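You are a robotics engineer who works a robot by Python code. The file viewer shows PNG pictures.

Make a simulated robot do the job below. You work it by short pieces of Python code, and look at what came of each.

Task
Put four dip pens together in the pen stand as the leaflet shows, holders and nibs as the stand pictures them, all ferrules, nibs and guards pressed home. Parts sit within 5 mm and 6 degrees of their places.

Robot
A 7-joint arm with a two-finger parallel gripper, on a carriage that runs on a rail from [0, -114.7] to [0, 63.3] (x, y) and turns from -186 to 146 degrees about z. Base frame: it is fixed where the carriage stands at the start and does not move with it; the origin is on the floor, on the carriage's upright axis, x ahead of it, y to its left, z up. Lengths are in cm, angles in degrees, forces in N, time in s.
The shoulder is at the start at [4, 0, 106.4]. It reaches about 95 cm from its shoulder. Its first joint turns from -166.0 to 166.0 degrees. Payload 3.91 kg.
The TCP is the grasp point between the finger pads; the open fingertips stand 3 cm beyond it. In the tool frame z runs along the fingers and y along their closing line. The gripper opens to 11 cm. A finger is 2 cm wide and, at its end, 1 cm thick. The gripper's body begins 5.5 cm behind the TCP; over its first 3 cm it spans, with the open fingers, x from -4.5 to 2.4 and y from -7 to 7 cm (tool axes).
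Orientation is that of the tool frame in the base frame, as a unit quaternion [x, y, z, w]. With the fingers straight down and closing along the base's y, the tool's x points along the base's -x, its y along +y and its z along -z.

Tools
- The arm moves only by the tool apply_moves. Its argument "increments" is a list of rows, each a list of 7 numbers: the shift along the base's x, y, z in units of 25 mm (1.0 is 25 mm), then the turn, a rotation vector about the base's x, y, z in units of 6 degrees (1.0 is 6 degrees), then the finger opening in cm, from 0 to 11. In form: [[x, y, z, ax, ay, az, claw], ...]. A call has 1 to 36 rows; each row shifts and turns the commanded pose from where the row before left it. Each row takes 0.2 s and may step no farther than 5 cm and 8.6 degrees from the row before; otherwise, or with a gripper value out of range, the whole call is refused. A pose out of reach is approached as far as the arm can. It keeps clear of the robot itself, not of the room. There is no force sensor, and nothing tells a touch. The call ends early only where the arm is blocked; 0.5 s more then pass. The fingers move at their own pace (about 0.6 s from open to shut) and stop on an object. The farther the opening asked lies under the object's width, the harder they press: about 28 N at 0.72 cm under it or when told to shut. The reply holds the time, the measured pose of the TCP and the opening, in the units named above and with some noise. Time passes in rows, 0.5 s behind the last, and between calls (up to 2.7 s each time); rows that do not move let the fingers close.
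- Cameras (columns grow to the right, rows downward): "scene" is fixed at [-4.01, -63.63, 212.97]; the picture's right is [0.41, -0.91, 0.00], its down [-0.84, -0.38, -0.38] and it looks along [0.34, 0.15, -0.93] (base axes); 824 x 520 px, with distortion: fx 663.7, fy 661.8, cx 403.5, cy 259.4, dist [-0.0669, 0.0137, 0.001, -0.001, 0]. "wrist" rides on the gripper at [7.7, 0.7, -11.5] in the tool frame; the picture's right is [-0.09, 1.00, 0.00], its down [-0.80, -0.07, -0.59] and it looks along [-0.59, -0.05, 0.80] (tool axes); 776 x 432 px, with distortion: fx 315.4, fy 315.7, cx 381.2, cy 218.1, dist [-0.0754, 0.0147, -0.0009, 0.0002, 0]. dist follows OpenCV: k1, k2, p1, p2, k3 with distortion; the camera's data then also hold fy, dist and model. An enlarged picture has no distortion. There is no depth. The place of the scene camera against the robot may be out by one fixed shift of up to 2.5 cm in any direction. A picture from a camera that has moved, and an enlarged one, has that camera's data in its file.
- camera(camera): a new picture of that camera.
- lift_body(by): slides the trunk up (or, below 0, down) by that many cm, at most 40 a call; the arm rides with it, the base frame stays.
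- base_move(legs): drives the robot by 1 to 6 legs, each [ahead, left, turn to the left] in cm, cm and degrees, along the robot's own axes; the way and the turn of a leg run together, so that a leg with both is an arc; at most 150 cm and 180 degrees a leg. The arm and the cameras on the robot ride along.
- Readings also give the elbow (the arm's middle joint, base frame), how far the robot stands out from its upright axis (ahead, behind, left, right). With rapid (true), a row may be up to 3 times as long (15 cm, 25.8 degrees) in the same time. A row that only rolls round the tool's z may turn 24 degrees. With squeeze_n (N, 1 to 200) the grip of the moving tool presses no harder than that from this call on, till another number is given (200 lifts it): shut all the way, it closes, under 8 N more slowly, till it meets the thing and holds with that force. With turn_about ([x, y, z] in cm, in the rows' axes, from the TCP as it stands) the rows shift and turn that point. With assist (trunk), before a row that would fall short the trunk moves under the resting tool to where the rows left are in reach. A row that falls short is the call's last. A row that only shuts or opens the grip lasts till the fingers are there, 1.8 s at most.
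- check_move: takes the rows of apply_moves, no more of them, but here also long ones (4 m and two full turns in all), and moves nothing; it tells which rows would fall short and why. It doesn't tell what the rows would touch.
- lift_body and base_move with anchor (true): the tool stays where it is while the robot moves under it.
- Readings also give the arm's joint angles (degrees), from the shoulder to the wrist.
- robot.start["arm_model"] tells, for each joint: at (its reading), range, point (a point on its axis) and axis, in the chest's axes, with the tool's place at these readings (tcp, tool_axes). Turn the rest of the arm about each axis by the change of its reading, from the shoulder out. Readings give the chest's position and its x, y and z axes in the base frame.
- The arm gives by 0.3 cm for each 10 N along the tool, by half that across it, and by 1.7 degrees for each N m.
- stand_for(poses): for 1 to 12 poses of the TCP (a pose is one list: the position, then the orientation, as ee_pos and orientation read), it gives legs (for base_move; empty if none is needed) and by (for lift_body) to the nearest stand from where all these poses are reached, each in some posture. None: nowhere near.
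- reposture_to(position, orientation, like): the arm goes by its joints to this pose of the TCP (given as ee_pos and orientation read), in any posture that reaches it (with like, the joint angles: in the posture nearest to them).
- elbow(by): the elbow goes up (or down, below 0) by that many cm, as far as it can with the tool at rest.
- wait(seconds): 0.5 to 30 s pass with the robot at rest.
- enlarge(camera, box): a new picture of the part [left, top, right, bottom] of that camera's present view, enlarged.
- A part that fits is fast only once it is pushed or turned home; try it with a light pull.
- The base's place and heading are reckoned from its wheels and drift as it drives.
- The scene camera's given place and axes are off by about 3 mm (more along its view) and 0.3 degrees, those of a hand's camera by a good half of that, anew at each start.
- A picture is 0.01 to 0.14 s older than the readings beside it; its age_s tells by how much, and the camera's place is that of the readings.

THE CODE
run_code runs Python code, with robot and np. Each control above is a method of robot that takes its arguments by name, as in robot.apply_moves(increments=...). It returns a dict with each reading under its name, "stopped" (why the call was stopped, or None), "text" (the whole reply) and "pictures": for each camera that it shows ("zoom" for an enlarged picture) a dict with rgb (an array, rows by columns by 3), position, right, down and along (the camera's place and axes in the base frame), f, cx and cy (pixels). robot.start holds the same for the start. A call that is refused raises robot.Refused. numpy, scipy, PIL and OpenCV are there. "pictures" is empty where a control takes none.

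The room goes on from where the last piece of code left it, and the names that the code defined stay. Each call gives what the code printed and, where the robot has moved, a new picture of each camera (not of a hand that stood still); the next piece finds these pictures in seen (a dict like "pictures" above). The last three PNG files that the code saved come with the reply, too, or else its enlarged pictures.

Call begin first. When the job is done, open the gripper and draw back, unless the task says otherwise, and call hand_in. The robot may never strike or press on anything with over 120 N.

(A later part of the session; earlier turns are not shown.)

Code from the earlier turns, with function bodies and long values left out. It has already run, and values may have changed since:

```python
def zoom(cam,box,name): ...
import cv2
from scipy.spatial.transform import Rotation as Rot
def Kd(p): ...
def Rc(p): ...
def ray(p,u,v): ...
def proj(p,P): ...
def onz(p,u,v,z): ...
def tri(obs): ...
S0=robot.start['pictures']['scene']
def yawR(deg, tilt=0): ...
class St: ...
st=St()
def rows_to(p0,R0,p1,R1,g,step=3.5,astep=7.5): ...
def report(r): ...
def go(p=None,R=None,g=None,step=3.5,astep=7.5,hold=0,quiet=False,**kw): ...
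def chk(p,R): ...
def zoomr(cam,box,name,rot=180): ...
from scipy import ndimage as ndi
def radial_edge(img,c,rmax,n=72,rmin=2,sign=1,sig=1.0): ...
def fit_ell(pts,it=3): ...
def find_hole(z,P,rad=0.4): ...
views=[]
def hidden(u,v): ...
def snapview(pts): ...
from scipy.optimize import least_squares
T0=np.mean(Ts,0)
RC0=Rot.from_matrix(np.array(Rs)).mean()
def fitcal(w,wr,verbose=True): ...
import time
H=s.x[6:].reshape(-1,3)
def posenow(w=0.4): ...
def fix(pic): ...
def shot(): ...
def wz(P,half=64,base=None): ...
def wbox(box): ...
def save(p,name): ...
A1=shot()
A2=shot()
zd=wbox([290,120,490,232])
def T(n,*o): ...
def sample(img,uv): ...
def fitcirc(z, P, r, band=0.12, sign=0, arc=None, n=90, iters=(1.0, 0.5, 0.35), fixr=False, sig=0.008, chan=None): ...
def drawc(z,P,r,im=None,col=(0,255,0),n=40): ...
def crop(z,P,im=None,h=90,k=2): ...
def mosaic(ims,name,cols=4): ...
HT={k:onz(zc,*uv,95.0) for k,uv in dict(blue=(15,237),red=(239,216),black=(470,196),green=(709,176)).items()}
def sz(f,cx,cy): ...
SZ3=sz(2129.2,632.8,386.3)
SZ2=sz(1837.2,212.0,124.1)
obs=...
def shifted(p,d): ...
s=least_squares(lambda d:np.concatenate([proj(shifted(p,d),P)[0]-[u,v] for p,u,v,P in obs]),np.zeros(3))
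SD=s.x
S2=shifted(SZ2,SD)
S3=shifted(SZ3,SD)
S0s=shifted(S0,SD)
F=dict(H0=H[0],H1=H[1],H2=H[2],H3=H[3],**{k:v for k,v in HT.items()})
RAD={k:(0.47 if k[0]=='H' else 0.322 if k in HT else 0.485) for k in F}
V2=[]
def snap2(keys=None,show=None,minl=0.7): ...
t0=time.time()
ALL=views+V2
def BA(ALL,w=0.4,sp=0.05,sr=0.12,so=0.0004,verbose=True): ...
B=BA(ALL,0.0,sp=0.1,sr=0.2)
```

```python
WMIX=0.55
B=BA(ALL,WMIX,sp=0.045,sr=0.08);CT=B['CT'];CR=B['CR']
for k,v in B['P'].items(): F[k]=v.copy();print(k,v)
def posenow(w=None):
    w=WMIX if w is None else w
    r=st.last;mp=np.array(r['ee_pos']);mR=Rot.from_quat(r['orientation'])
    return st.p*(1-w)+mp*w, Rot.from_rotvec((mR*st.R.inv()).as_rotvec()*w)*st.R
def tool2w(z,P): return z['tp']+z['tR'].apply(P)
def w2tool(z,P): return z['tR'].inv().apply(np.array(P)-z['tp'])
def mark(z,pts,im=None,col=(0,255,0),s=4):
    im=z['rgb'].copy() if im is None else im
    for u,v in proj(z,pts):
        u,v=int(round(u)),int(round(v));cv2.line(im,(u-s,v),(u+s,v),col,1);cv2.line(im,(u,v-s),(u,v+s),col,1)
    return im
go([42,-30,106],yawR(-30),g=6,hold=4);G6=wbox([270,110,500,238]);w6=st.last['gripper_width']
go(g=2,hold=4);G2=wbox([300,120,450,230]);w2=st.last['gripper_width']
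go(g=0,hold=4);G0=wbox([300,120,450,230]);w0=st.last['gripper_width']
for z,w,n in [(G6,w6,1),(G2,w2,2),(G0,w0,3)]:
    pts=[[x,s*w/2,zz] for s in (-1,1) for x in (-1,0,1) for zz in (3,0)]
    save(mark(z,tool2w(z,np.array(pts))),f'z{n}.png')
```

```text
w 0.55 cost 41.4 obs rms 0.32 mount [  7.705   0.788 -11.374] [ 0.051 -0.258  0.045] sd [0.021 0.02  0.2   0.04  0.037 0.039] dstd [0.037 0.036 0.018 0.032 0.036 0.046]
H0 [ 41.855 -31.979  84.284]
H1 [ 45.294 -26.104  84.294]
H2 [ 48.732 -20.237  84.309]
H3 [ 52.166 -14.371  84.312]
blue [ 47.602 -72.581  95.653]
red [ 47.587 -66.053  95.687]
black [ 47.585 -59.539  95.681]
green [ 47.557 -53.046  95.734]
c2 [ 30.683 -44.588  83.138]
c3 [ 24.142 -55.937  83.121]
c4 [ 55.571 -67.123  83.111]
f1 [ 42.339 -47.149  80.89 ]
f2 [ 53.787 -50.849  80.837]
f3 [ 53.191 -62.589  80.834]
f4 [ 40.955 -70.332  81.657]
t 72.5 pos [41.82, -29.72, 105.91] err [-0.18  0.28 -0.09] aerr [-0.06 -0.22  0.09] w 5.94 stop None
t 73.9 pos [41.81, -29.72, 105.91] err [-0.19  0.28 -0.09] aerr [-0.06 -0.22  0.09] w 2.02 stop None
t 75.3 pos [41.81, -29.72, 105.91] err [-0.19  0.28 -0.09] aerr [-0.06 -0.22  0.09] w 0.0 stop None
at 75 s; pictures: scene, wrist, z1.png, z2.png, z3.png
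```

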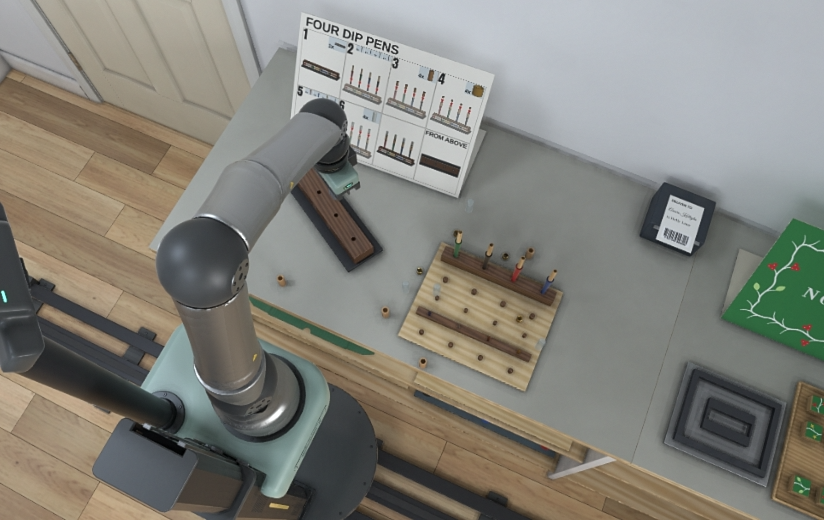

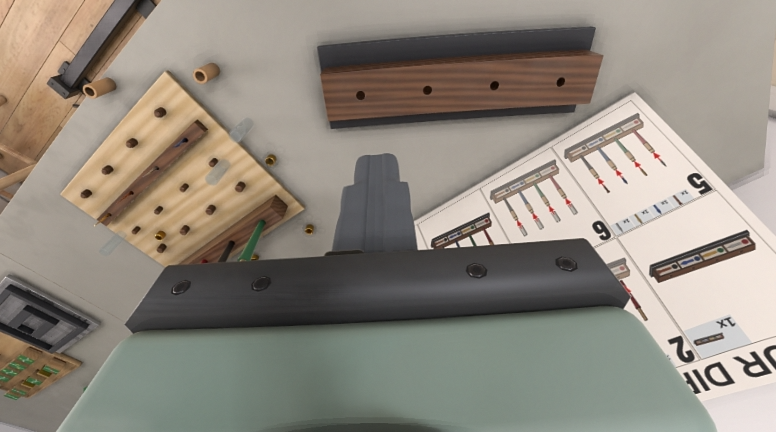

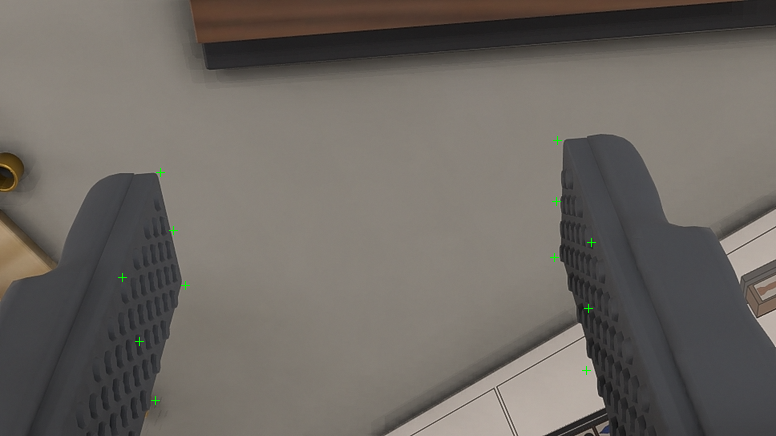

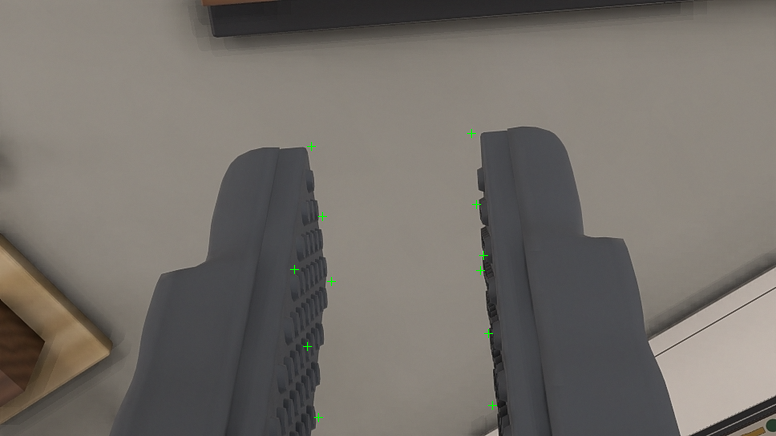

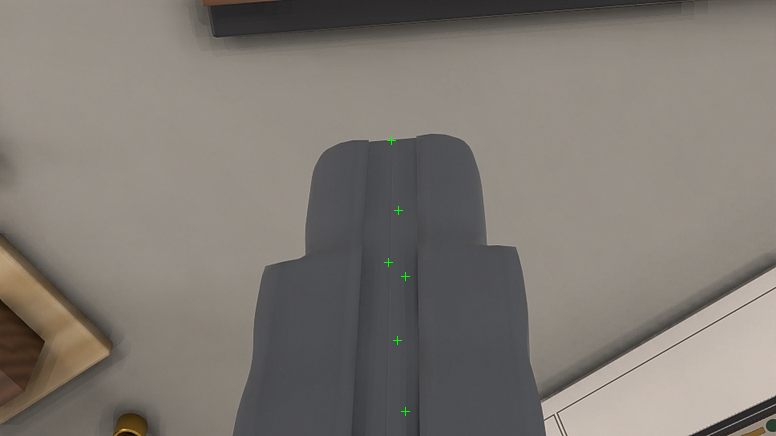

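```python
go(g=3.5)
go([47.6,-66.05,106],yawR(0))
go([47.59,-66.05,100.5],hold=3)
def circ(P,r,show=None,**kw):
    z=wz(P);kw.setdefault('sign',1)
    f=fitcirc(z,P,r,**kw);f['z']=z;f['t']=w2tool(z,f['P'])
    print('circ',f['P'],'r %.3f inl %.2f'%(f['r'],f['inl']),'tool',f['t'])
    if show is not None: show.append(crop(z,f['P'],drawc(z,f['P'],f['r']),120,1.5))
    return f
f=circ(F['red'],0.312)
z=wz(F['red']-[0,0,4],half=110)
im=z['rgb'].copy()
for zz,r in [(95.69,0.425),(91.6,0.425),(91.6,0.72),(83.75,0.47)]: drawc(z,[*f['P'][:2],zz],r,im)
save(im,'z1.png')
z=wz(F['black']-[0,0,5],half=110)
im=z['rgb'].copy()
for zz,r in [(95.69,0.425),(91.6,0.425),(91.6,0.72),(83.75,0.47)]: drawc(z,[*F['black'][:2],zz],r,im)
save(im,'z2.png')
```

```text
t 75.9 pos [41.81, -29.73, 105.91] err [-0.19  0.27 -0.09] aerr [-0.06 -0.22  0.09] w 3.51 stop None
t 78.6 pos [47.34, -66.0, 106.1] err [-0.26  0.05  0.1 ] aerr [ 0.23 -0.23  0.11] w 3.51 stop None
t 79.7 pos [47.41, -66.01, 100.4] err [-0.18  0.04 -0.1 ] aerr [ 0.11 -0.23  0.11] w 3.51 stop None
circ [ 47.495 -66.028  95.687] r 0.294 inl 0.60 tool [ 0.007 -0.006  4.758]
at 80 s; pictures: scene, wrist, z1.png, z2.png
```

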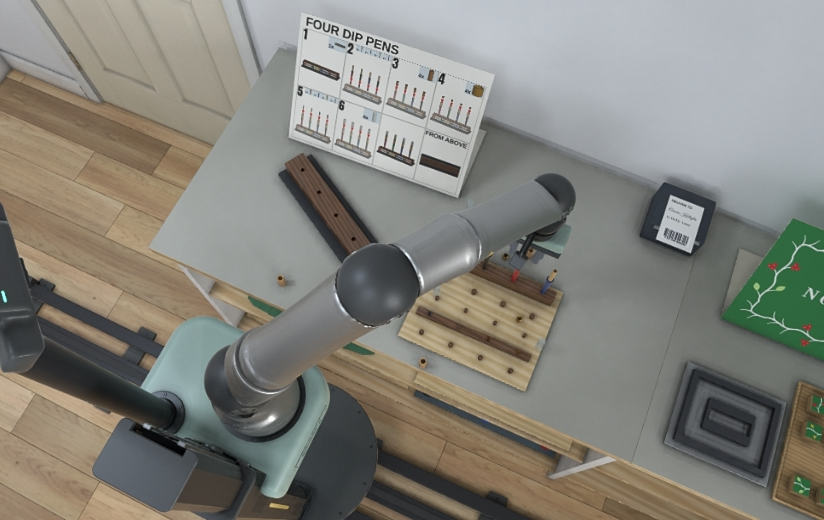

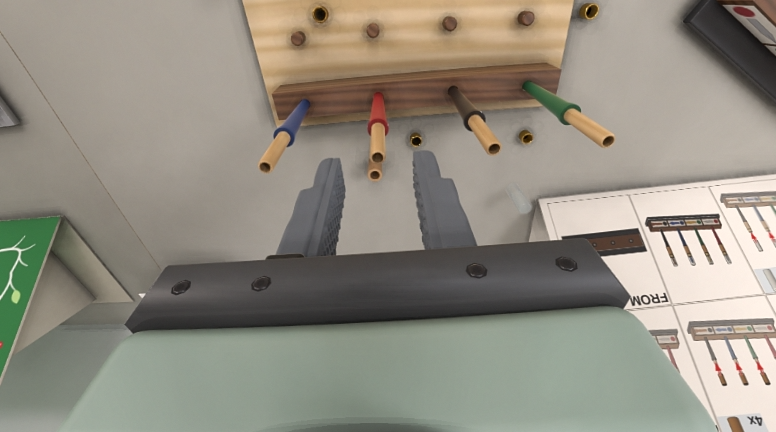

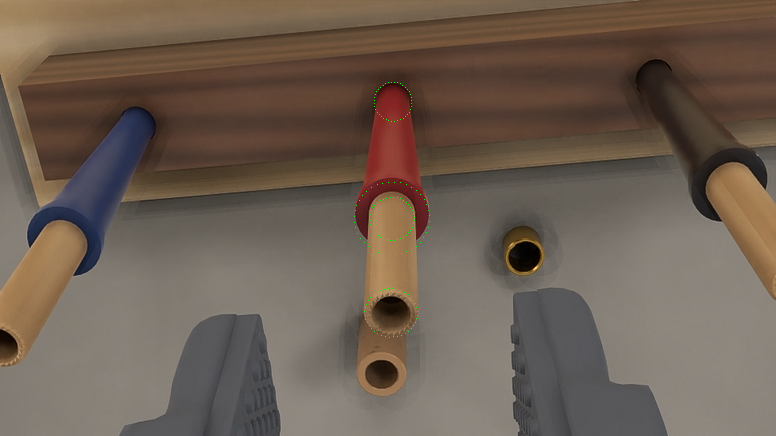

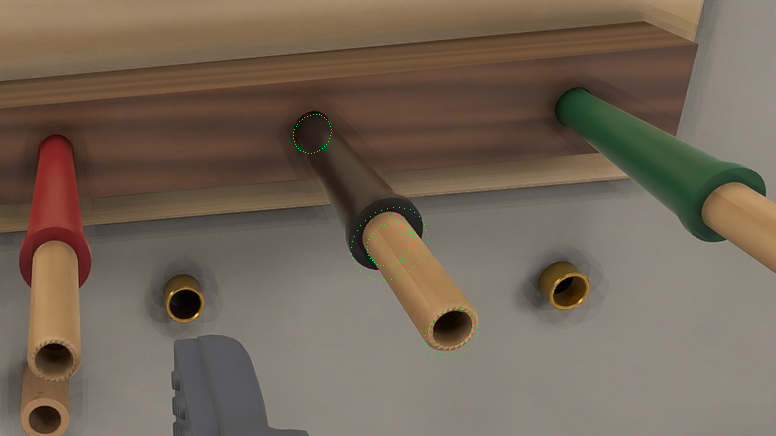

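```python
def pproj(z,P):
    X=(np.atleast_2d(P)-z['position'])@Rc(z).T
    return X[:,:2]/X[:,2:]*z['f']+[z['cx'],z['cy']]
def rev_pts(C,a,segs,cam):
    a=a/np.linalg.norm(a);e=cam-C;e=e-(e@a)*a;d=np.linalg.norm(e);e/=d;s=np.cross(a,e)
    P=[];Tn=[];I=[]
    for j,g in enumerate(segs):
        if g[0]=='side':
            _,h0,h1,r0,r1,n=g[:6];t=np.linspace(0,1,n);h=h0+(h1-h0)*t;r=r0+(r1-r0)*t
            k=(r1-r0)/(h1-h0);hc=(cam-C)@a
            c=np.clip((r+k*(hc-h))/d,-.95,.95);sn=np.sqrt(1-c*c)
            for sg in (g[6] if len(g)>6 else (1,-1)):
                rad=c[:,None]*e+sg*sn[:,None]*s
                P.append(C+h[:,None]*a+r[:,None]*rad);Tn.append(a+k*rad);I+=[j]*n
        else:
            _,h,r,a0,a1,n=g;t=np.radians(np.linspace(a0,a1,n))
            P.append(C+h*a+r*(-np.cos(t)[:,None]*e+np.sin(t)[:,None]*s));Tn.append(np.sin(t)[:,None]*e+np.cos(t)[:,None]*s);I+=[j]*n
    return np.vstack(P),np.vstack(Tn),np.array(I)
def mfit(zs,model,x0,prior=None,ranges=(9,5,3,2),sig=0.9,ming=0.8):
    # model(x,z)->(C,axis,segs); zs enlarged pictures
    zs=zs if isinstance(zs,list) else [zs];x=np.array(x0,float);x0=x.copy()
    imgs=[z['rgb'].astype(float) for z in zs]
    for rg in ranges:
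        D=[]
        for z,img in zip(zs,imgs):
            P,Tn,I=rev_pts(*model(x,z),z['position']);uv=pproj(z,P);t=pproj(z,P+0.01*Tn)-uv;t/=np.linalg.norm(t,axis=1)[:,None];nn=np.c_[-t[:,1],t[:,0]]
            o=np.arange(-rg-3,rg+3.01,0.25)
            pr=sum(sample(img,uv[:,None]+nn[:,None]*o[None,:,None]+t[:,None]*k) for k in (-1.5,0,1.5))/3
            g=np.linalg.norm(ndi.gaussian_filter1d(pr,sig*4,axis=1,order=1),axis=2)*4
            g[:,:12]=0;g[:,-12:]=0
            i=(g*np.exp(-0.5*(o/(rg*1.0))**2)).argmax(1);gm=g[np.arange(len(i)),i]
            # climb to the plain peak
            for _ in range(6):
                ar=np.arange(len(i));i=np.where(g[ar,i+1]>g[ar,i],i+1,np.where(g[ar,i-1]>g[ar,i],i-1,i))
            ok=(gm>ming)&(uv[:,0]>4)&(uv[:,1]>4)&(uv[:,0]<img.shape[1]-5)&(uv[:,1]<img.shape[0]-5)
            D.append((uv+nn*o[i][:,None],nn,ok,I))
        def res(x):
            out=[]
            for z,(E,nn,ok,I) in zip(zs,D):
                P,_,_=rev_pts(*model(x,z),z['position']);out.append((((pproj(z,P)-E)*nn).sum(1))[ok])
            e=np.concatenate(out);c=max(0.6,rg/5)
            e=np.sign(e)*c*np.sqrt(np.log1p((e/c)**2))
            return np.r_[e,(x-x0)/prior] if prior is not None else e
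        s=least_squares(res,x,diff_step=None,x_scale=0.05);x=s.x
    q=[]
    for z,(E,nn,ok,I) in zip(zs,D):
        P,_,_=rev_pts(*model(x,z),z['position']);e=((pproj(z,P)-E)*nn).sum(1)
        q.append([round(float(((abs(e)<1)&ok)[I==j].mean()),2) for j in range(I.max()+1)])
    return x,q
def mdraw(z,model,x,k=1,im=None,col=(0,255,0)):
    im=cv2.resize(z['rgb'],None,fx=k,fy=k,interpolation=cv2.INTER_CUBIC) if im is None else im
    P,_,_=rev_pts(*model(x,z),z['position'])
    for u,v in (pproj(z,P)+0.5)*k-0.5: cv2.circle(im,(int(round(u)),int(round(v))),0 if k<2 else 1,col,-1)
    return im
UP=np.array([0,0,1.])
def m_hold(x,z):
    # x: X,Y,Ztop,rt,hsh,rsh,rtop,rb0,rb1
    return x[:3],UP,[('side',-0.4,-3.4,x[3],x[3],20),('arc',0,x[6],-60,60,20),('arc',-x[4],x[3],110,250,20),('arc',-x[4],x[5],70,290,30),('side',-7.5,-11.3,x[7],x[8],20)]
b=shot();ims=[]
for k in ['red','black','blue']:
    z=wz(F[k]-[0,0,4.5],half=80,base=b)
    x,q=mfit(z,m_hold,[*F[k],0.425,4.3,0.7,0.39,0.53,0.46],prior=np.array([1,1,.001,1,1,1,1,1,1])*0.3)
    print(k,x,q);ims.append(mdraw(z,m_hold,x,2))
for i,im in enumerate(ims): save(im,f'z{i+1}.png')
```

```text
red [ 47.416 -66.021  95.687   0.442   4.129   0.707   0.448   0.526   0.408] [[1.0, 0.6, 1.0, 0.9, 1.0]]
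black [ 47.507 -59.539  95.681   0.447   4.397   0.717   0.314   0.529   0.425] [[1.0, 1.0, 1.0, 0.9, 0.78]]
blue [ 47.529 -72.526  95.653   0.447   4.369   0.716   0.404   0.54    0.424] [[1.0, 1.0, 1.0, 0.97, 1.0]]
at 80 s; pictures: z1.png, z2.png, z3.png
```

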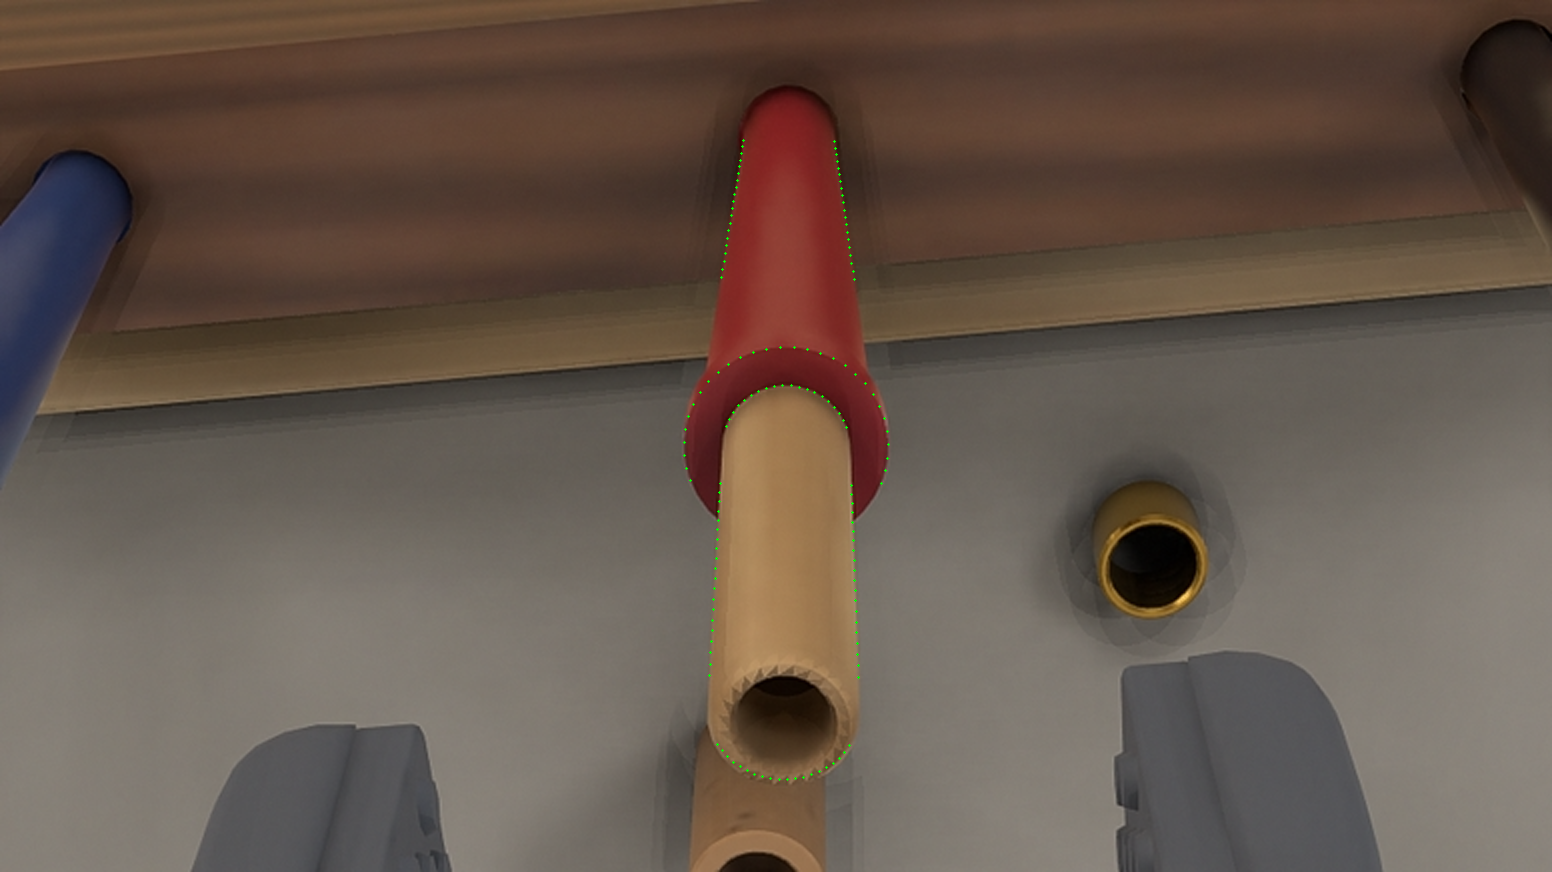

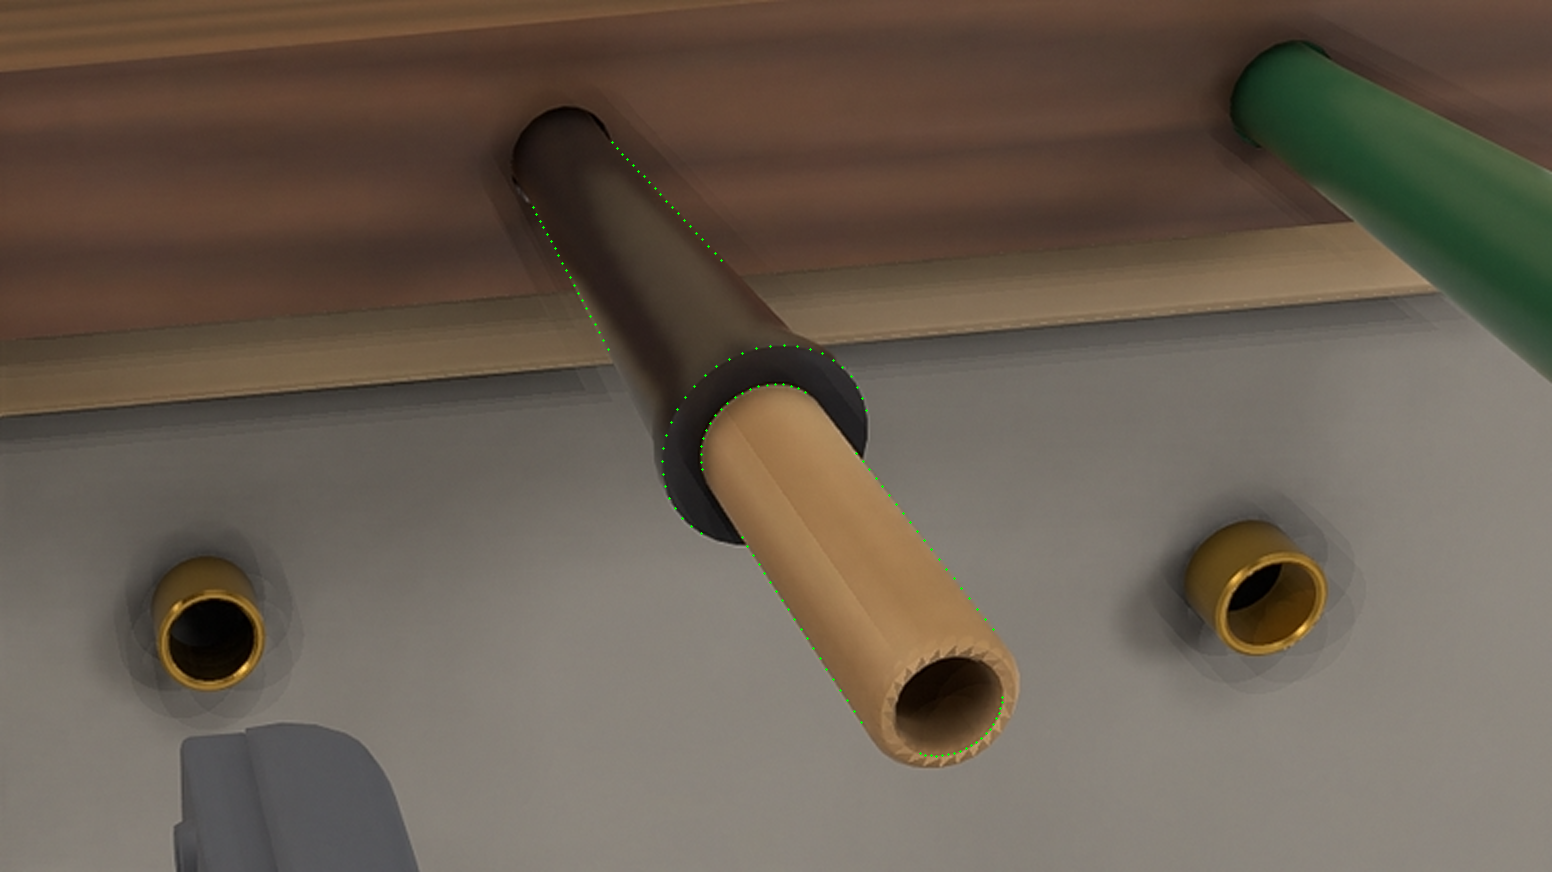

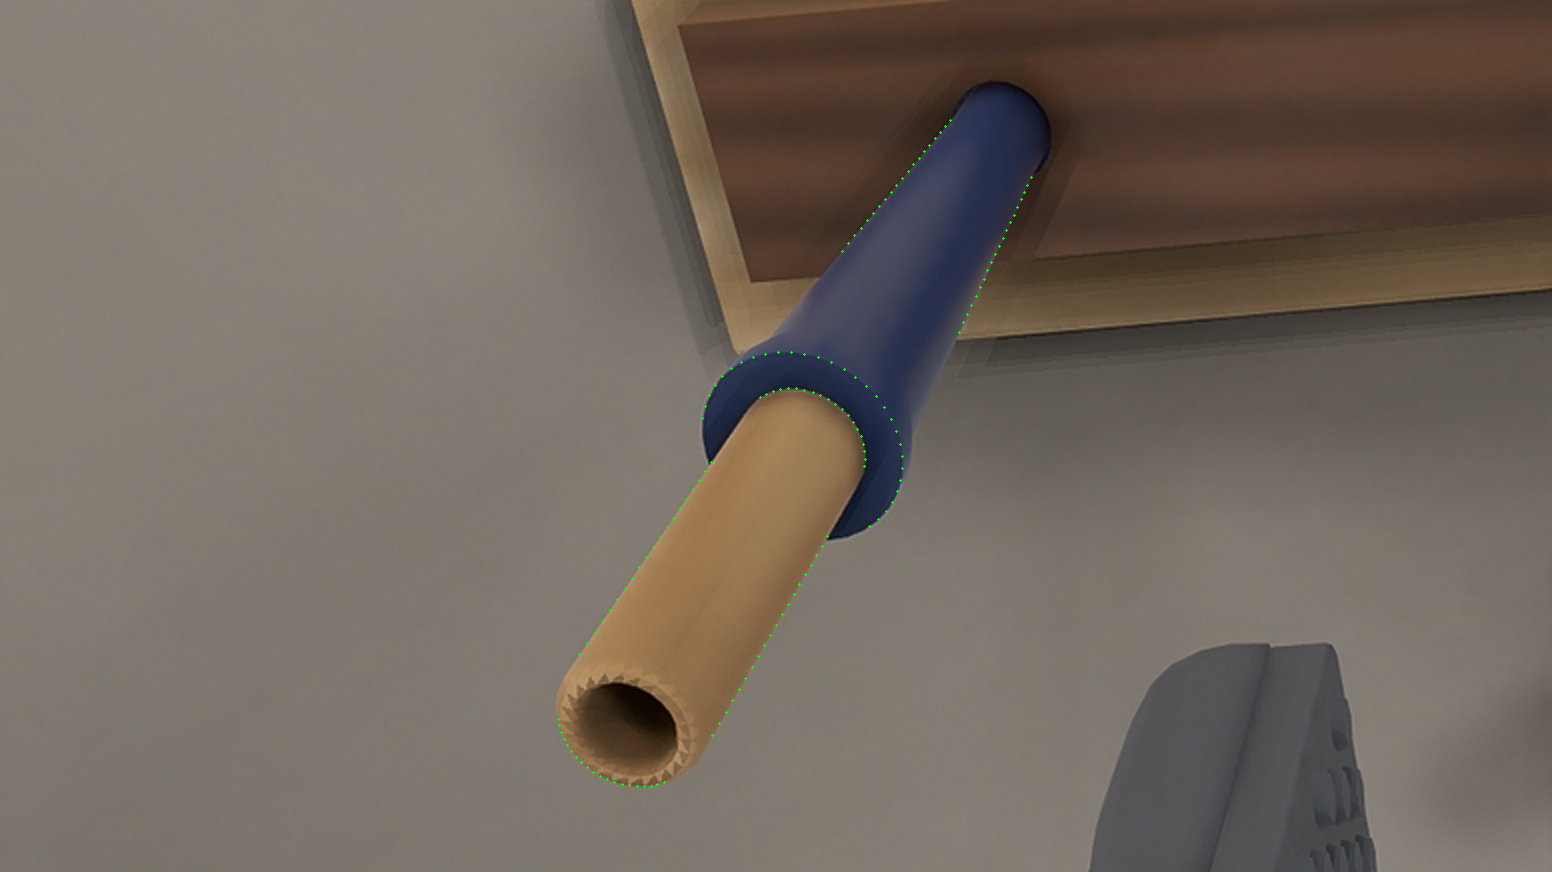

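```python
def m_h2(x,z):
    a=np.array([x[3],x[4],1.])
    return x[:3],a,[('side',-0.4,-3.4,.447,.447,20),('arc',0,0.31,60,300,30),('arc',-4.36,.447,110,250,20),('arc',-4.36,0.715,70,290,30),('side',-7.5,-11.3,0.532,0.422,20)]
go([47.59,-66.05,95.0],step=2,hold=3)
b=shot()
for k in ['red','black','blue']:
    u,v=proj(b,F[k]-[0,0,5.2])[0]
    z=wz(F[k]-[0,0,4.0],half=130,base=b)
    x,q=mfit(z,m_h2,[*F[k],0,0],prior=np.array([1,1,.03,.002,.002]))
    print(k,x,q,'tool',w2tool(z,x[:3]))
    if k=='red': save(mdraw(z,m_h2,x,2),'z1.png')
```

```text
t 81.0 pos [47.47, -65.99, 95.05] err [-0.12  0.06  0.05] aerr [ 0.11 -0.23  0.11] w 3.51 stop None
red [ 47.526 -66.033  95.74    0.003   0.   ] [[0.82, 0.97, 1.0, 0.97, 1.0]] tool [-0.003 -0.015 -0.712]
black [ 47.517 -59.522  95.739   0.003   0.002] [[1.0, 0.9, 1.0, 0.8, 0.82]] tool [-0.002  6.496 -0.704]
blue [ 47.537 -72.557  95.725   0.003  -0.003] [[1.0, 0.83, 1.0, 0.97, 0.9]] tool [-0.007 -6.539 -0.704]
at 81 s; pictures: scene, wrist, z1.png
```

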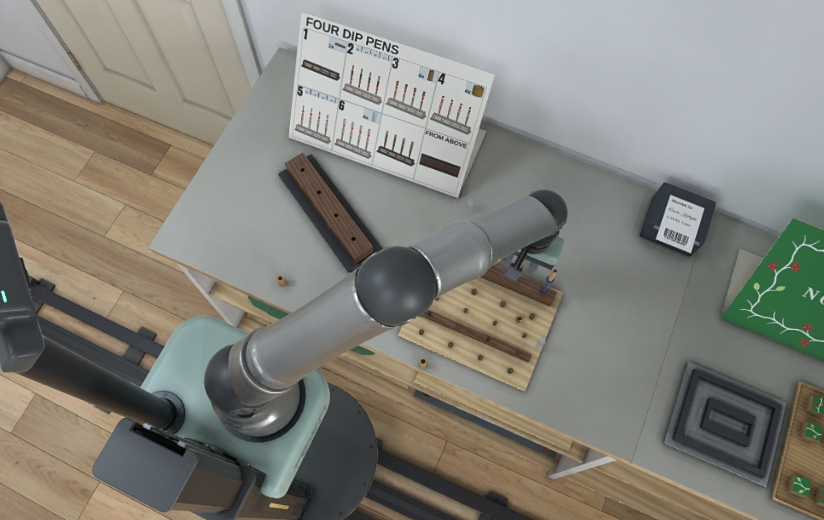

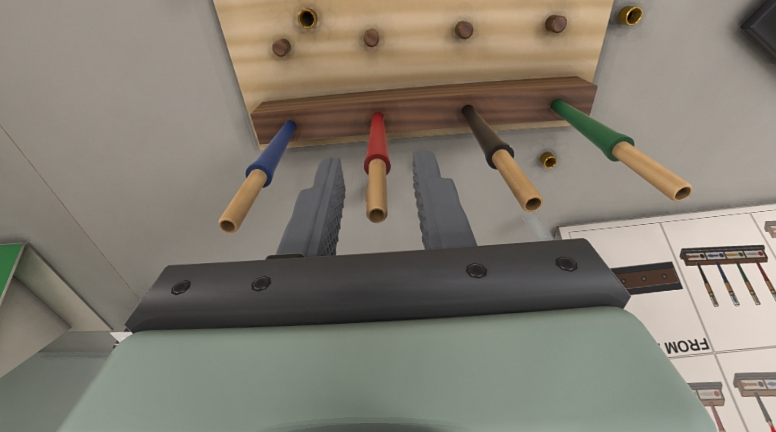

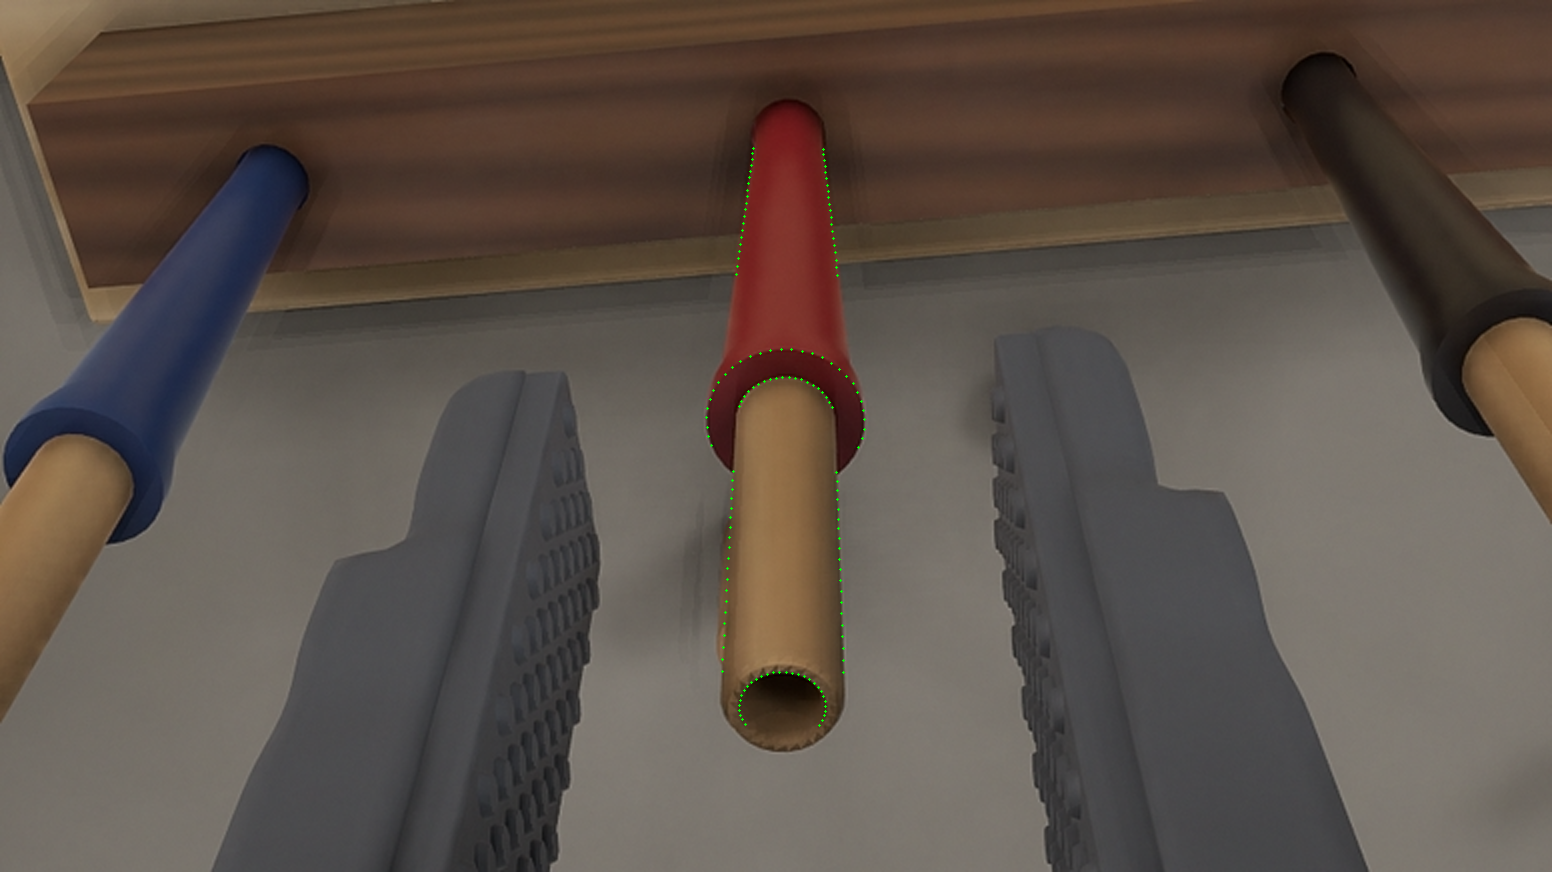

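```python
go(g=1.4,hold=1)
go(g=0,hold=6,squeeze_n=25)
z=wz(F['red']-[0,0,4.0],half=100);save(z,'z1.png')
go(st.p+[0,0,4],step=0.8)
go(st.p+[0,0,3],step=1.5,hold=3)
b=shot()
z=wz(tool2w(b,[0,0,7]),half=100,base=b);save(z,'z2.png')
z=wz(tool2w(b,[0,0,13]),half=50,base=b);save(z,'z3.png')
```

```text
t 81.8 pos [47.46, -65.99, 95.06] err [-0.13  0.06  0.06] aerr [ 0.11 -0.23  0.11] w 1.37 stop None
t 83.9 pos [47.46, -65.99, 95.06] err [-0.13  0.06  0.06] aerr [ 0.11 -0.23  0.11] w 0.84 stop None
t 85.3 pos [47.47, -65.97, 98.98] err [-0.12  0.08 -0.02] aerr [ 0.   -0.11  0.  ] w 0.84 stop None
t 86.4 pos [47.51, -65.97, 101.97] err [-0.08  0.08 -0.03] aerr [ 0.11 -0.11  0.  ] w 0.84 stop None
at 86 s; pictures: scene, wrist, z1.png, z2.png, z3.png
```

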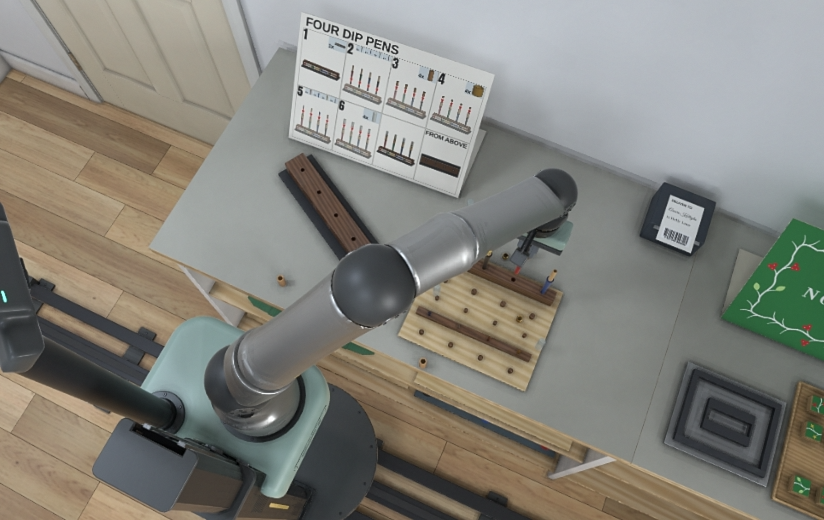

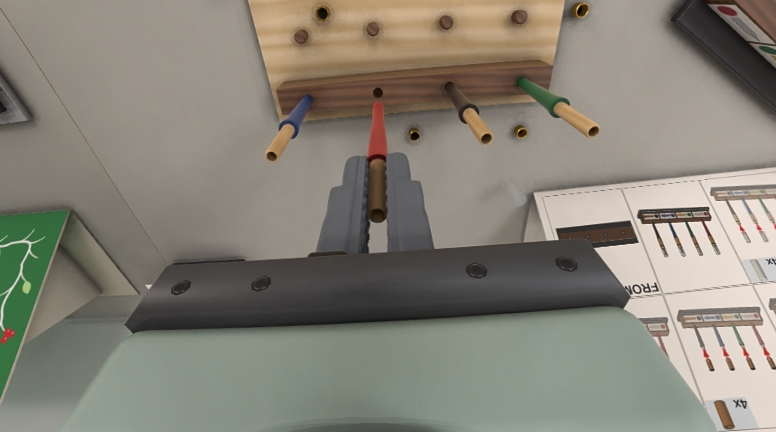

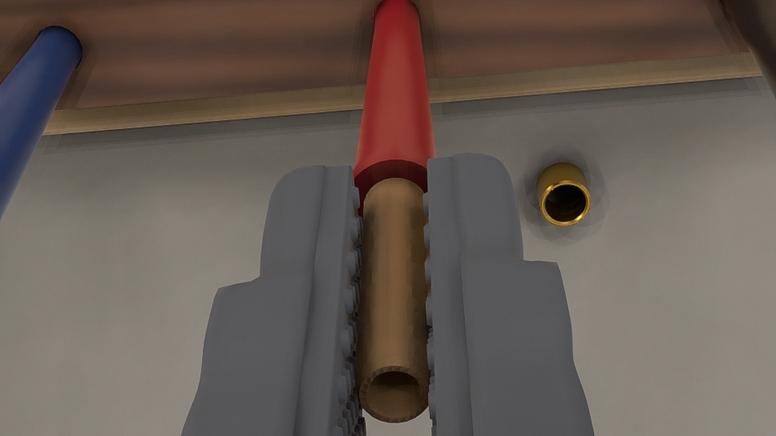

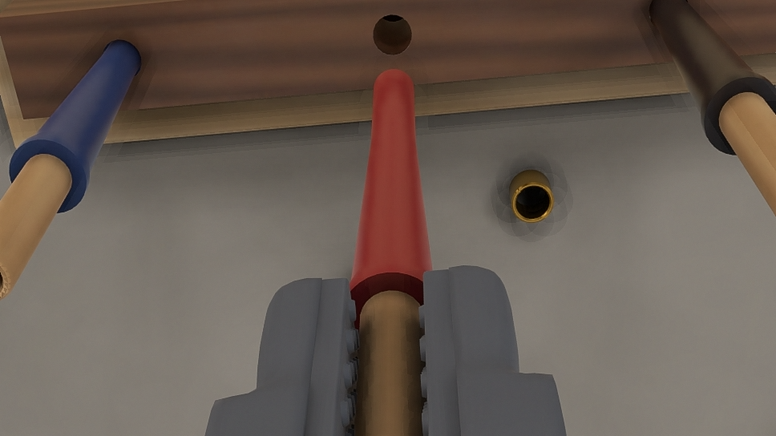

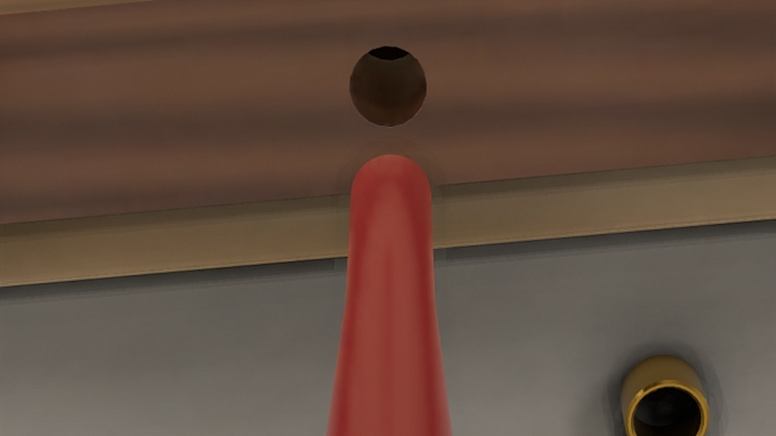

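```python
def m_inh(x,z):
    # tool frame: top x,y,z ; tilt x,y ; L ; r tail
    C=tool2w(z,x[:3]);a=z['tR'].apply(np.array([x[3],x[4],-1.]))
    return C,a,[('arc',0,0.31,100,260,20),('arc',-4.36,.447,130,230,14),('arc',-4.36,0.715,145,215,14),('side',-7.5,-11.3,0.532,0.422,20),('side',-12.2,-x[5]+0.3,x[6],x[6],14),('arc',-x[5],x[6],110,250,24)]
b=shot()
za=wz(tool2w(b,[0,0,2.5]),half=90,base=b);zb=wz(tool2w(b,[0,0,10]),half=64,base=b)
x,q=mfit([za,zb],m_inh,[0,0,-0.71,0,0,14.9,0.42],prior=np.array([.02,1,.03,.002,.1,1,1]))
print(x,q)
save(mdraw(zb,m_inh,x,2),'z1.png')
f=circ([47.55,-66.03,83.7],0.47)
```

```text
[ 0.01   0.017 -0.74  -0.003  0.001 14.569  0.417] [[0.85, 1.0, 1.0, 0.65, 0.0, 0.0], [0.0, 0.29, 1.0, 0.97, 1.0, 1.0]]
circ [ 47.583 -66.04   83.7  ] r 0.457 inl 1.00 tool [-0.017 -0.054 18.283]
at 86 s; pictures: z1.png
```

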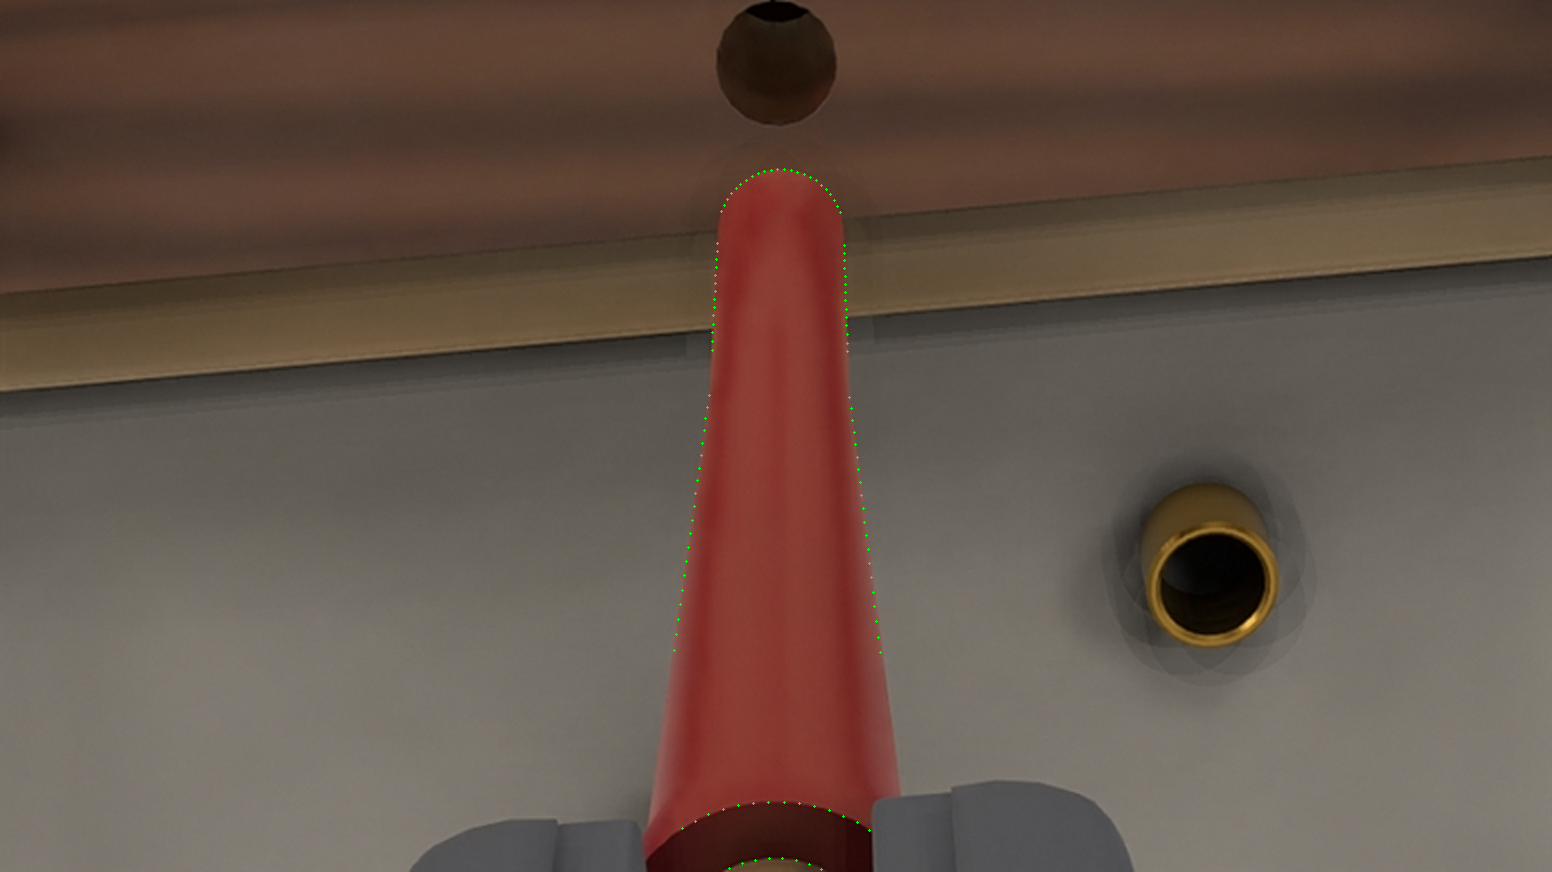

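```python
# tidy hole map: straight row, 6.8 cm pitch
Hm=np.array([F[f'H{i}'] for i in range(4)]);cen=Hm.mean(0);ud=Hm[3]-Hm[0];ud[2]=0;ud/=np.linalg.norm(ud)
HM=np.array([cen+ud*6.8*(i-1.5) for i in range(4)]);ROWANG=np.degrees(np.arctan2(ud[1],ud[0]));print(HM,ROWANG)
YS=ROWANG-90
def holes_fix(idx,show=None):
    # camera shift (true = assumed + d) from the free holes
    b=shot();O=[]
    for i in idx:
        u,v=proj(b,HM[i])[0]
        if v>232 or u<30 or u>746: continue
        z=wz(HM[i],base=b);f=fitcirc(z,HM[i],0.468,sign=1,band=0.15,iters=(1,.6,.3))
        if show is not None: show.append(crop(z,f['P'],drawc(z,f['P'],f['r']),90,2))
        print(' hole',i,(f['P']-HM[i]).round(3),'r %.3f inl %.2f'%(f['r'],f['inl']))
        if f['inl']>0.45 and abs(f['r']-0.468)<0.025: O.append((i,f['P']))
    c=b['position']
    def res(x):
        o=[]
        for i,P in O:
            d=Rot.from_euler('z',x[3],degrees=True).apply(P-c);cc=c+x[:3];Q=cc+d*(HM[i][2]-cc[2])/d[2];o+=list((Q-HM[i])[:2]/0.008)
        return np.r_[o,x[:3]/0.06,x[3]/0.15]
    s=least_squares(res,np.zeros(4));x=s.x
    print(' shift',x,'res',s.fun[:-4].round(1))
    Rz=Rot.from_euler('z',x[3],degrees=True)
    # function: map point -> assumed world of this view
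    return b,(lambda P: Rz.inv().apply(np.array(P)-c-x[:3])+c)
go([47.59,-66.05,112])
go([HM[0][0],HM[0][1],112],yawR(YS))
go([HM[0][0],HM[0][1],101.5],step=2.5,hold=3)
ims=[];b,m2v=holes_fix(range(4),ims);mosaic(ims,'z1.png')
print('hole in tool',w2tool(b,m2v(HM[0])))
zb=wz(tool2w(b,[0,0,10]),half=64,base=b);za=wz(tool2w(b,[0,0,2.5]),half=90,base=b)
x,q=mfit([za,zb],m_inh,[0,0,-0.71,0,0,14.6,0.42],prior=np.array([.02,1,.03,.002,.1,1,1]));print(x,q)
print('tail',x[:3]-x[5]*np.array([x[3],x[4],-1]))
save(mdraw(zb,m_inh,x),'z2.png')
```

```text
[[ 41.858 -31.975  84.3  ]
 [ 45.294 -26.107  84.3  ]
 [ 48.73  -20.239  84.3  ]
 [ 52.166 -14.371  84.3  ]] 59.646999945154505
t 87.5 pos [47.51, -65.93, 111.99] err [-0.08  0.12 -0.01] aerr [ 0.   -0.11  0.11] w 0.84 stop None
t 89.9 pos [41.78, -31.75, 111.89] err [-0.08  0.22 -0.11] aerr [-0.14 -0.08 -0.03] w 0.84 stop None
t 91.5 pos [41.62, -31.71, 101.29] err [-0.24  0.26 -0.21] aerr [-0.14 -0.08 -0.03] w 0.84 stop None
 hole 0 [-0.059 -0.027  0.   ] r 0.456 inl 0.80
 hole 1 [-0.049 -0.022  0.   ] r 0.456 inl 0.82
 hole 2 [-0.042 -0.021  0.   ] r 0.455 inl 0.77
 hole 3 [-0.031 -0.009  0.   ] r 0.455 inl 0.89
 shift [ 0.062  0.017 -0.035  0.04 ] res [-0.2 -0.   0.  -0.  -0.2 -0.5  0.2  0.4]
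hole in tool [-0.118 -0.097 17.05 ]
[ 0.009  0.015 -0.746 -0.004 -0.001 14.557  0.418] [[0.75, 1.0, 1.0, 0.65, 0.0, 0.0], [0.0, 0.29, 1.0, 0.97, 1.0, 1.0]]
tail [ 0.063  0.022 13.811]
at 92 s; pictures: scene, wrist, z1.png, z2.png
```

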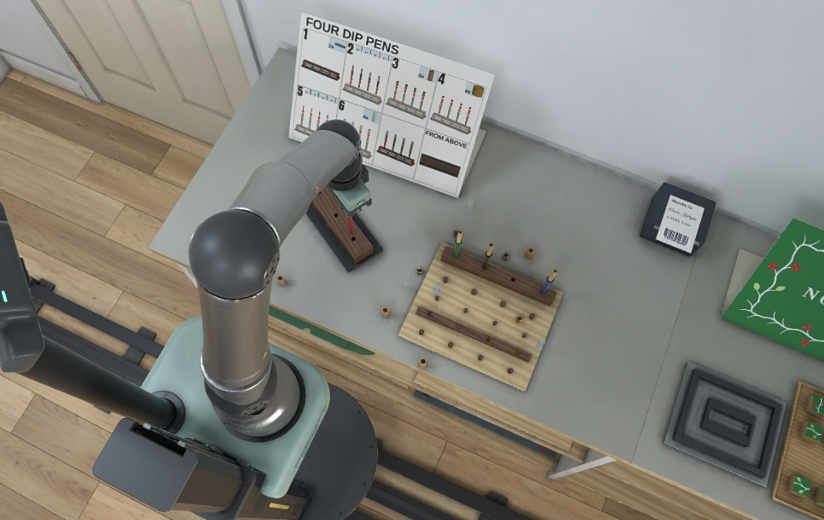

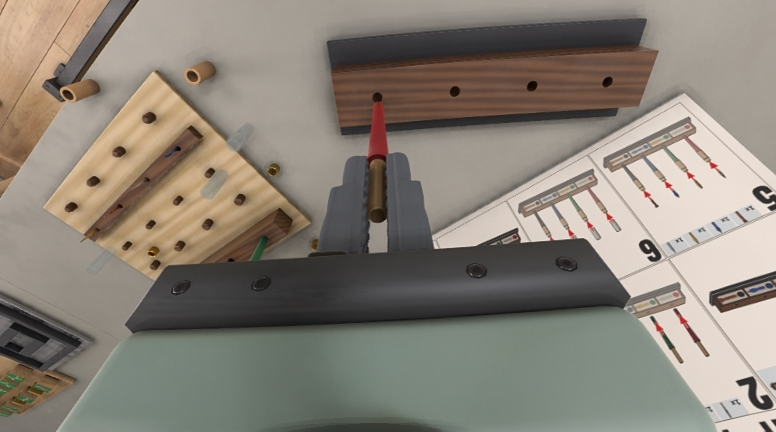

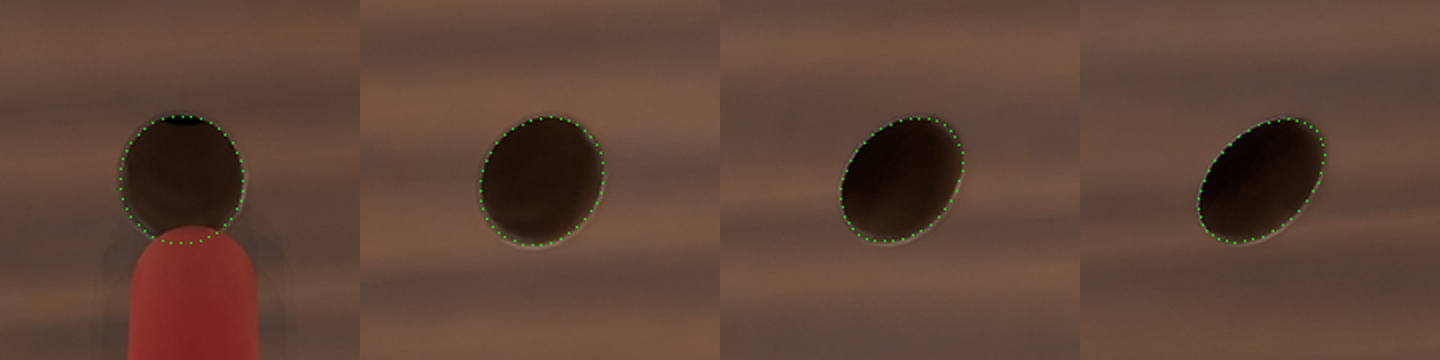

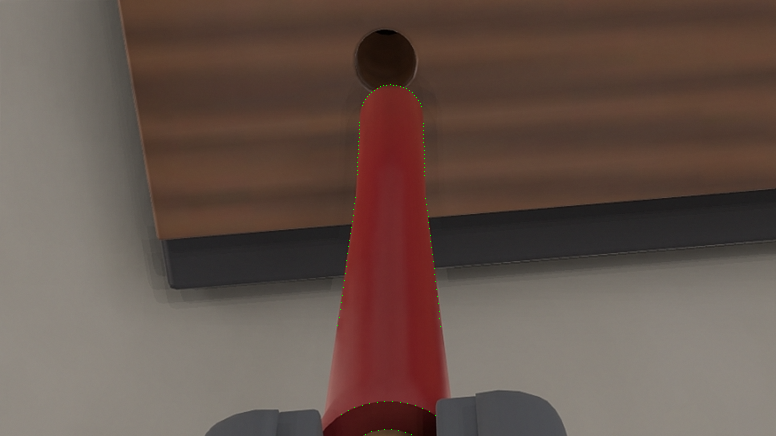

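```python
tail=np.array([0.03,0.02,13.92])
d=m2v(HM[0])-tool2w(b,tail);print(d)
go(st.p+[d[0],d[1],d[2]+0.7],step=1,hold=3)
ims=[];b,m2v=holes_fix(range(1,4),ims)
d=m2v(HM[0])-tool2w(b,tail);print(d,'hole in tool',w2tool(b,m2v(HM[0])))
z=wz(HM[0],half=48,base=b)
im=drawc(z,m2v(HM[0]),0.456);drawc(z,tool2w(b,tail),0.417,im,col=(255,255,0))
save(crop(z,HM[0],im,120,4),'z1.png')
```

```text
[ 0.071 -0.18  -3.13 ]
t 93.7 pos [41.83, -32.03, 98.94] err [-0.1   0.12 -0.13] aerr [-0.08  0.14 -0.03] w 0.84 stop None
 hole 1 [ 0.034 -0.079  0.   ] r 0.456 inl 0.80
 hole 2 [ 0.039 -0.069  0.   ] r 0.456 inl 0.74
 hole 3 [ 0.05  -0.057  0.   ] r 0.456 inl 0.87
 shift [-0.016  0.075 -0.044  0.021] res [ 0.1 -0.3 -0.2 -0.2  0.1  0.3]
[ 0.033  0.012 -0.735] hole in tool [ 0.007  0.048 14.655]
at 94 s; pictures: scene, wrist, z1.png
```

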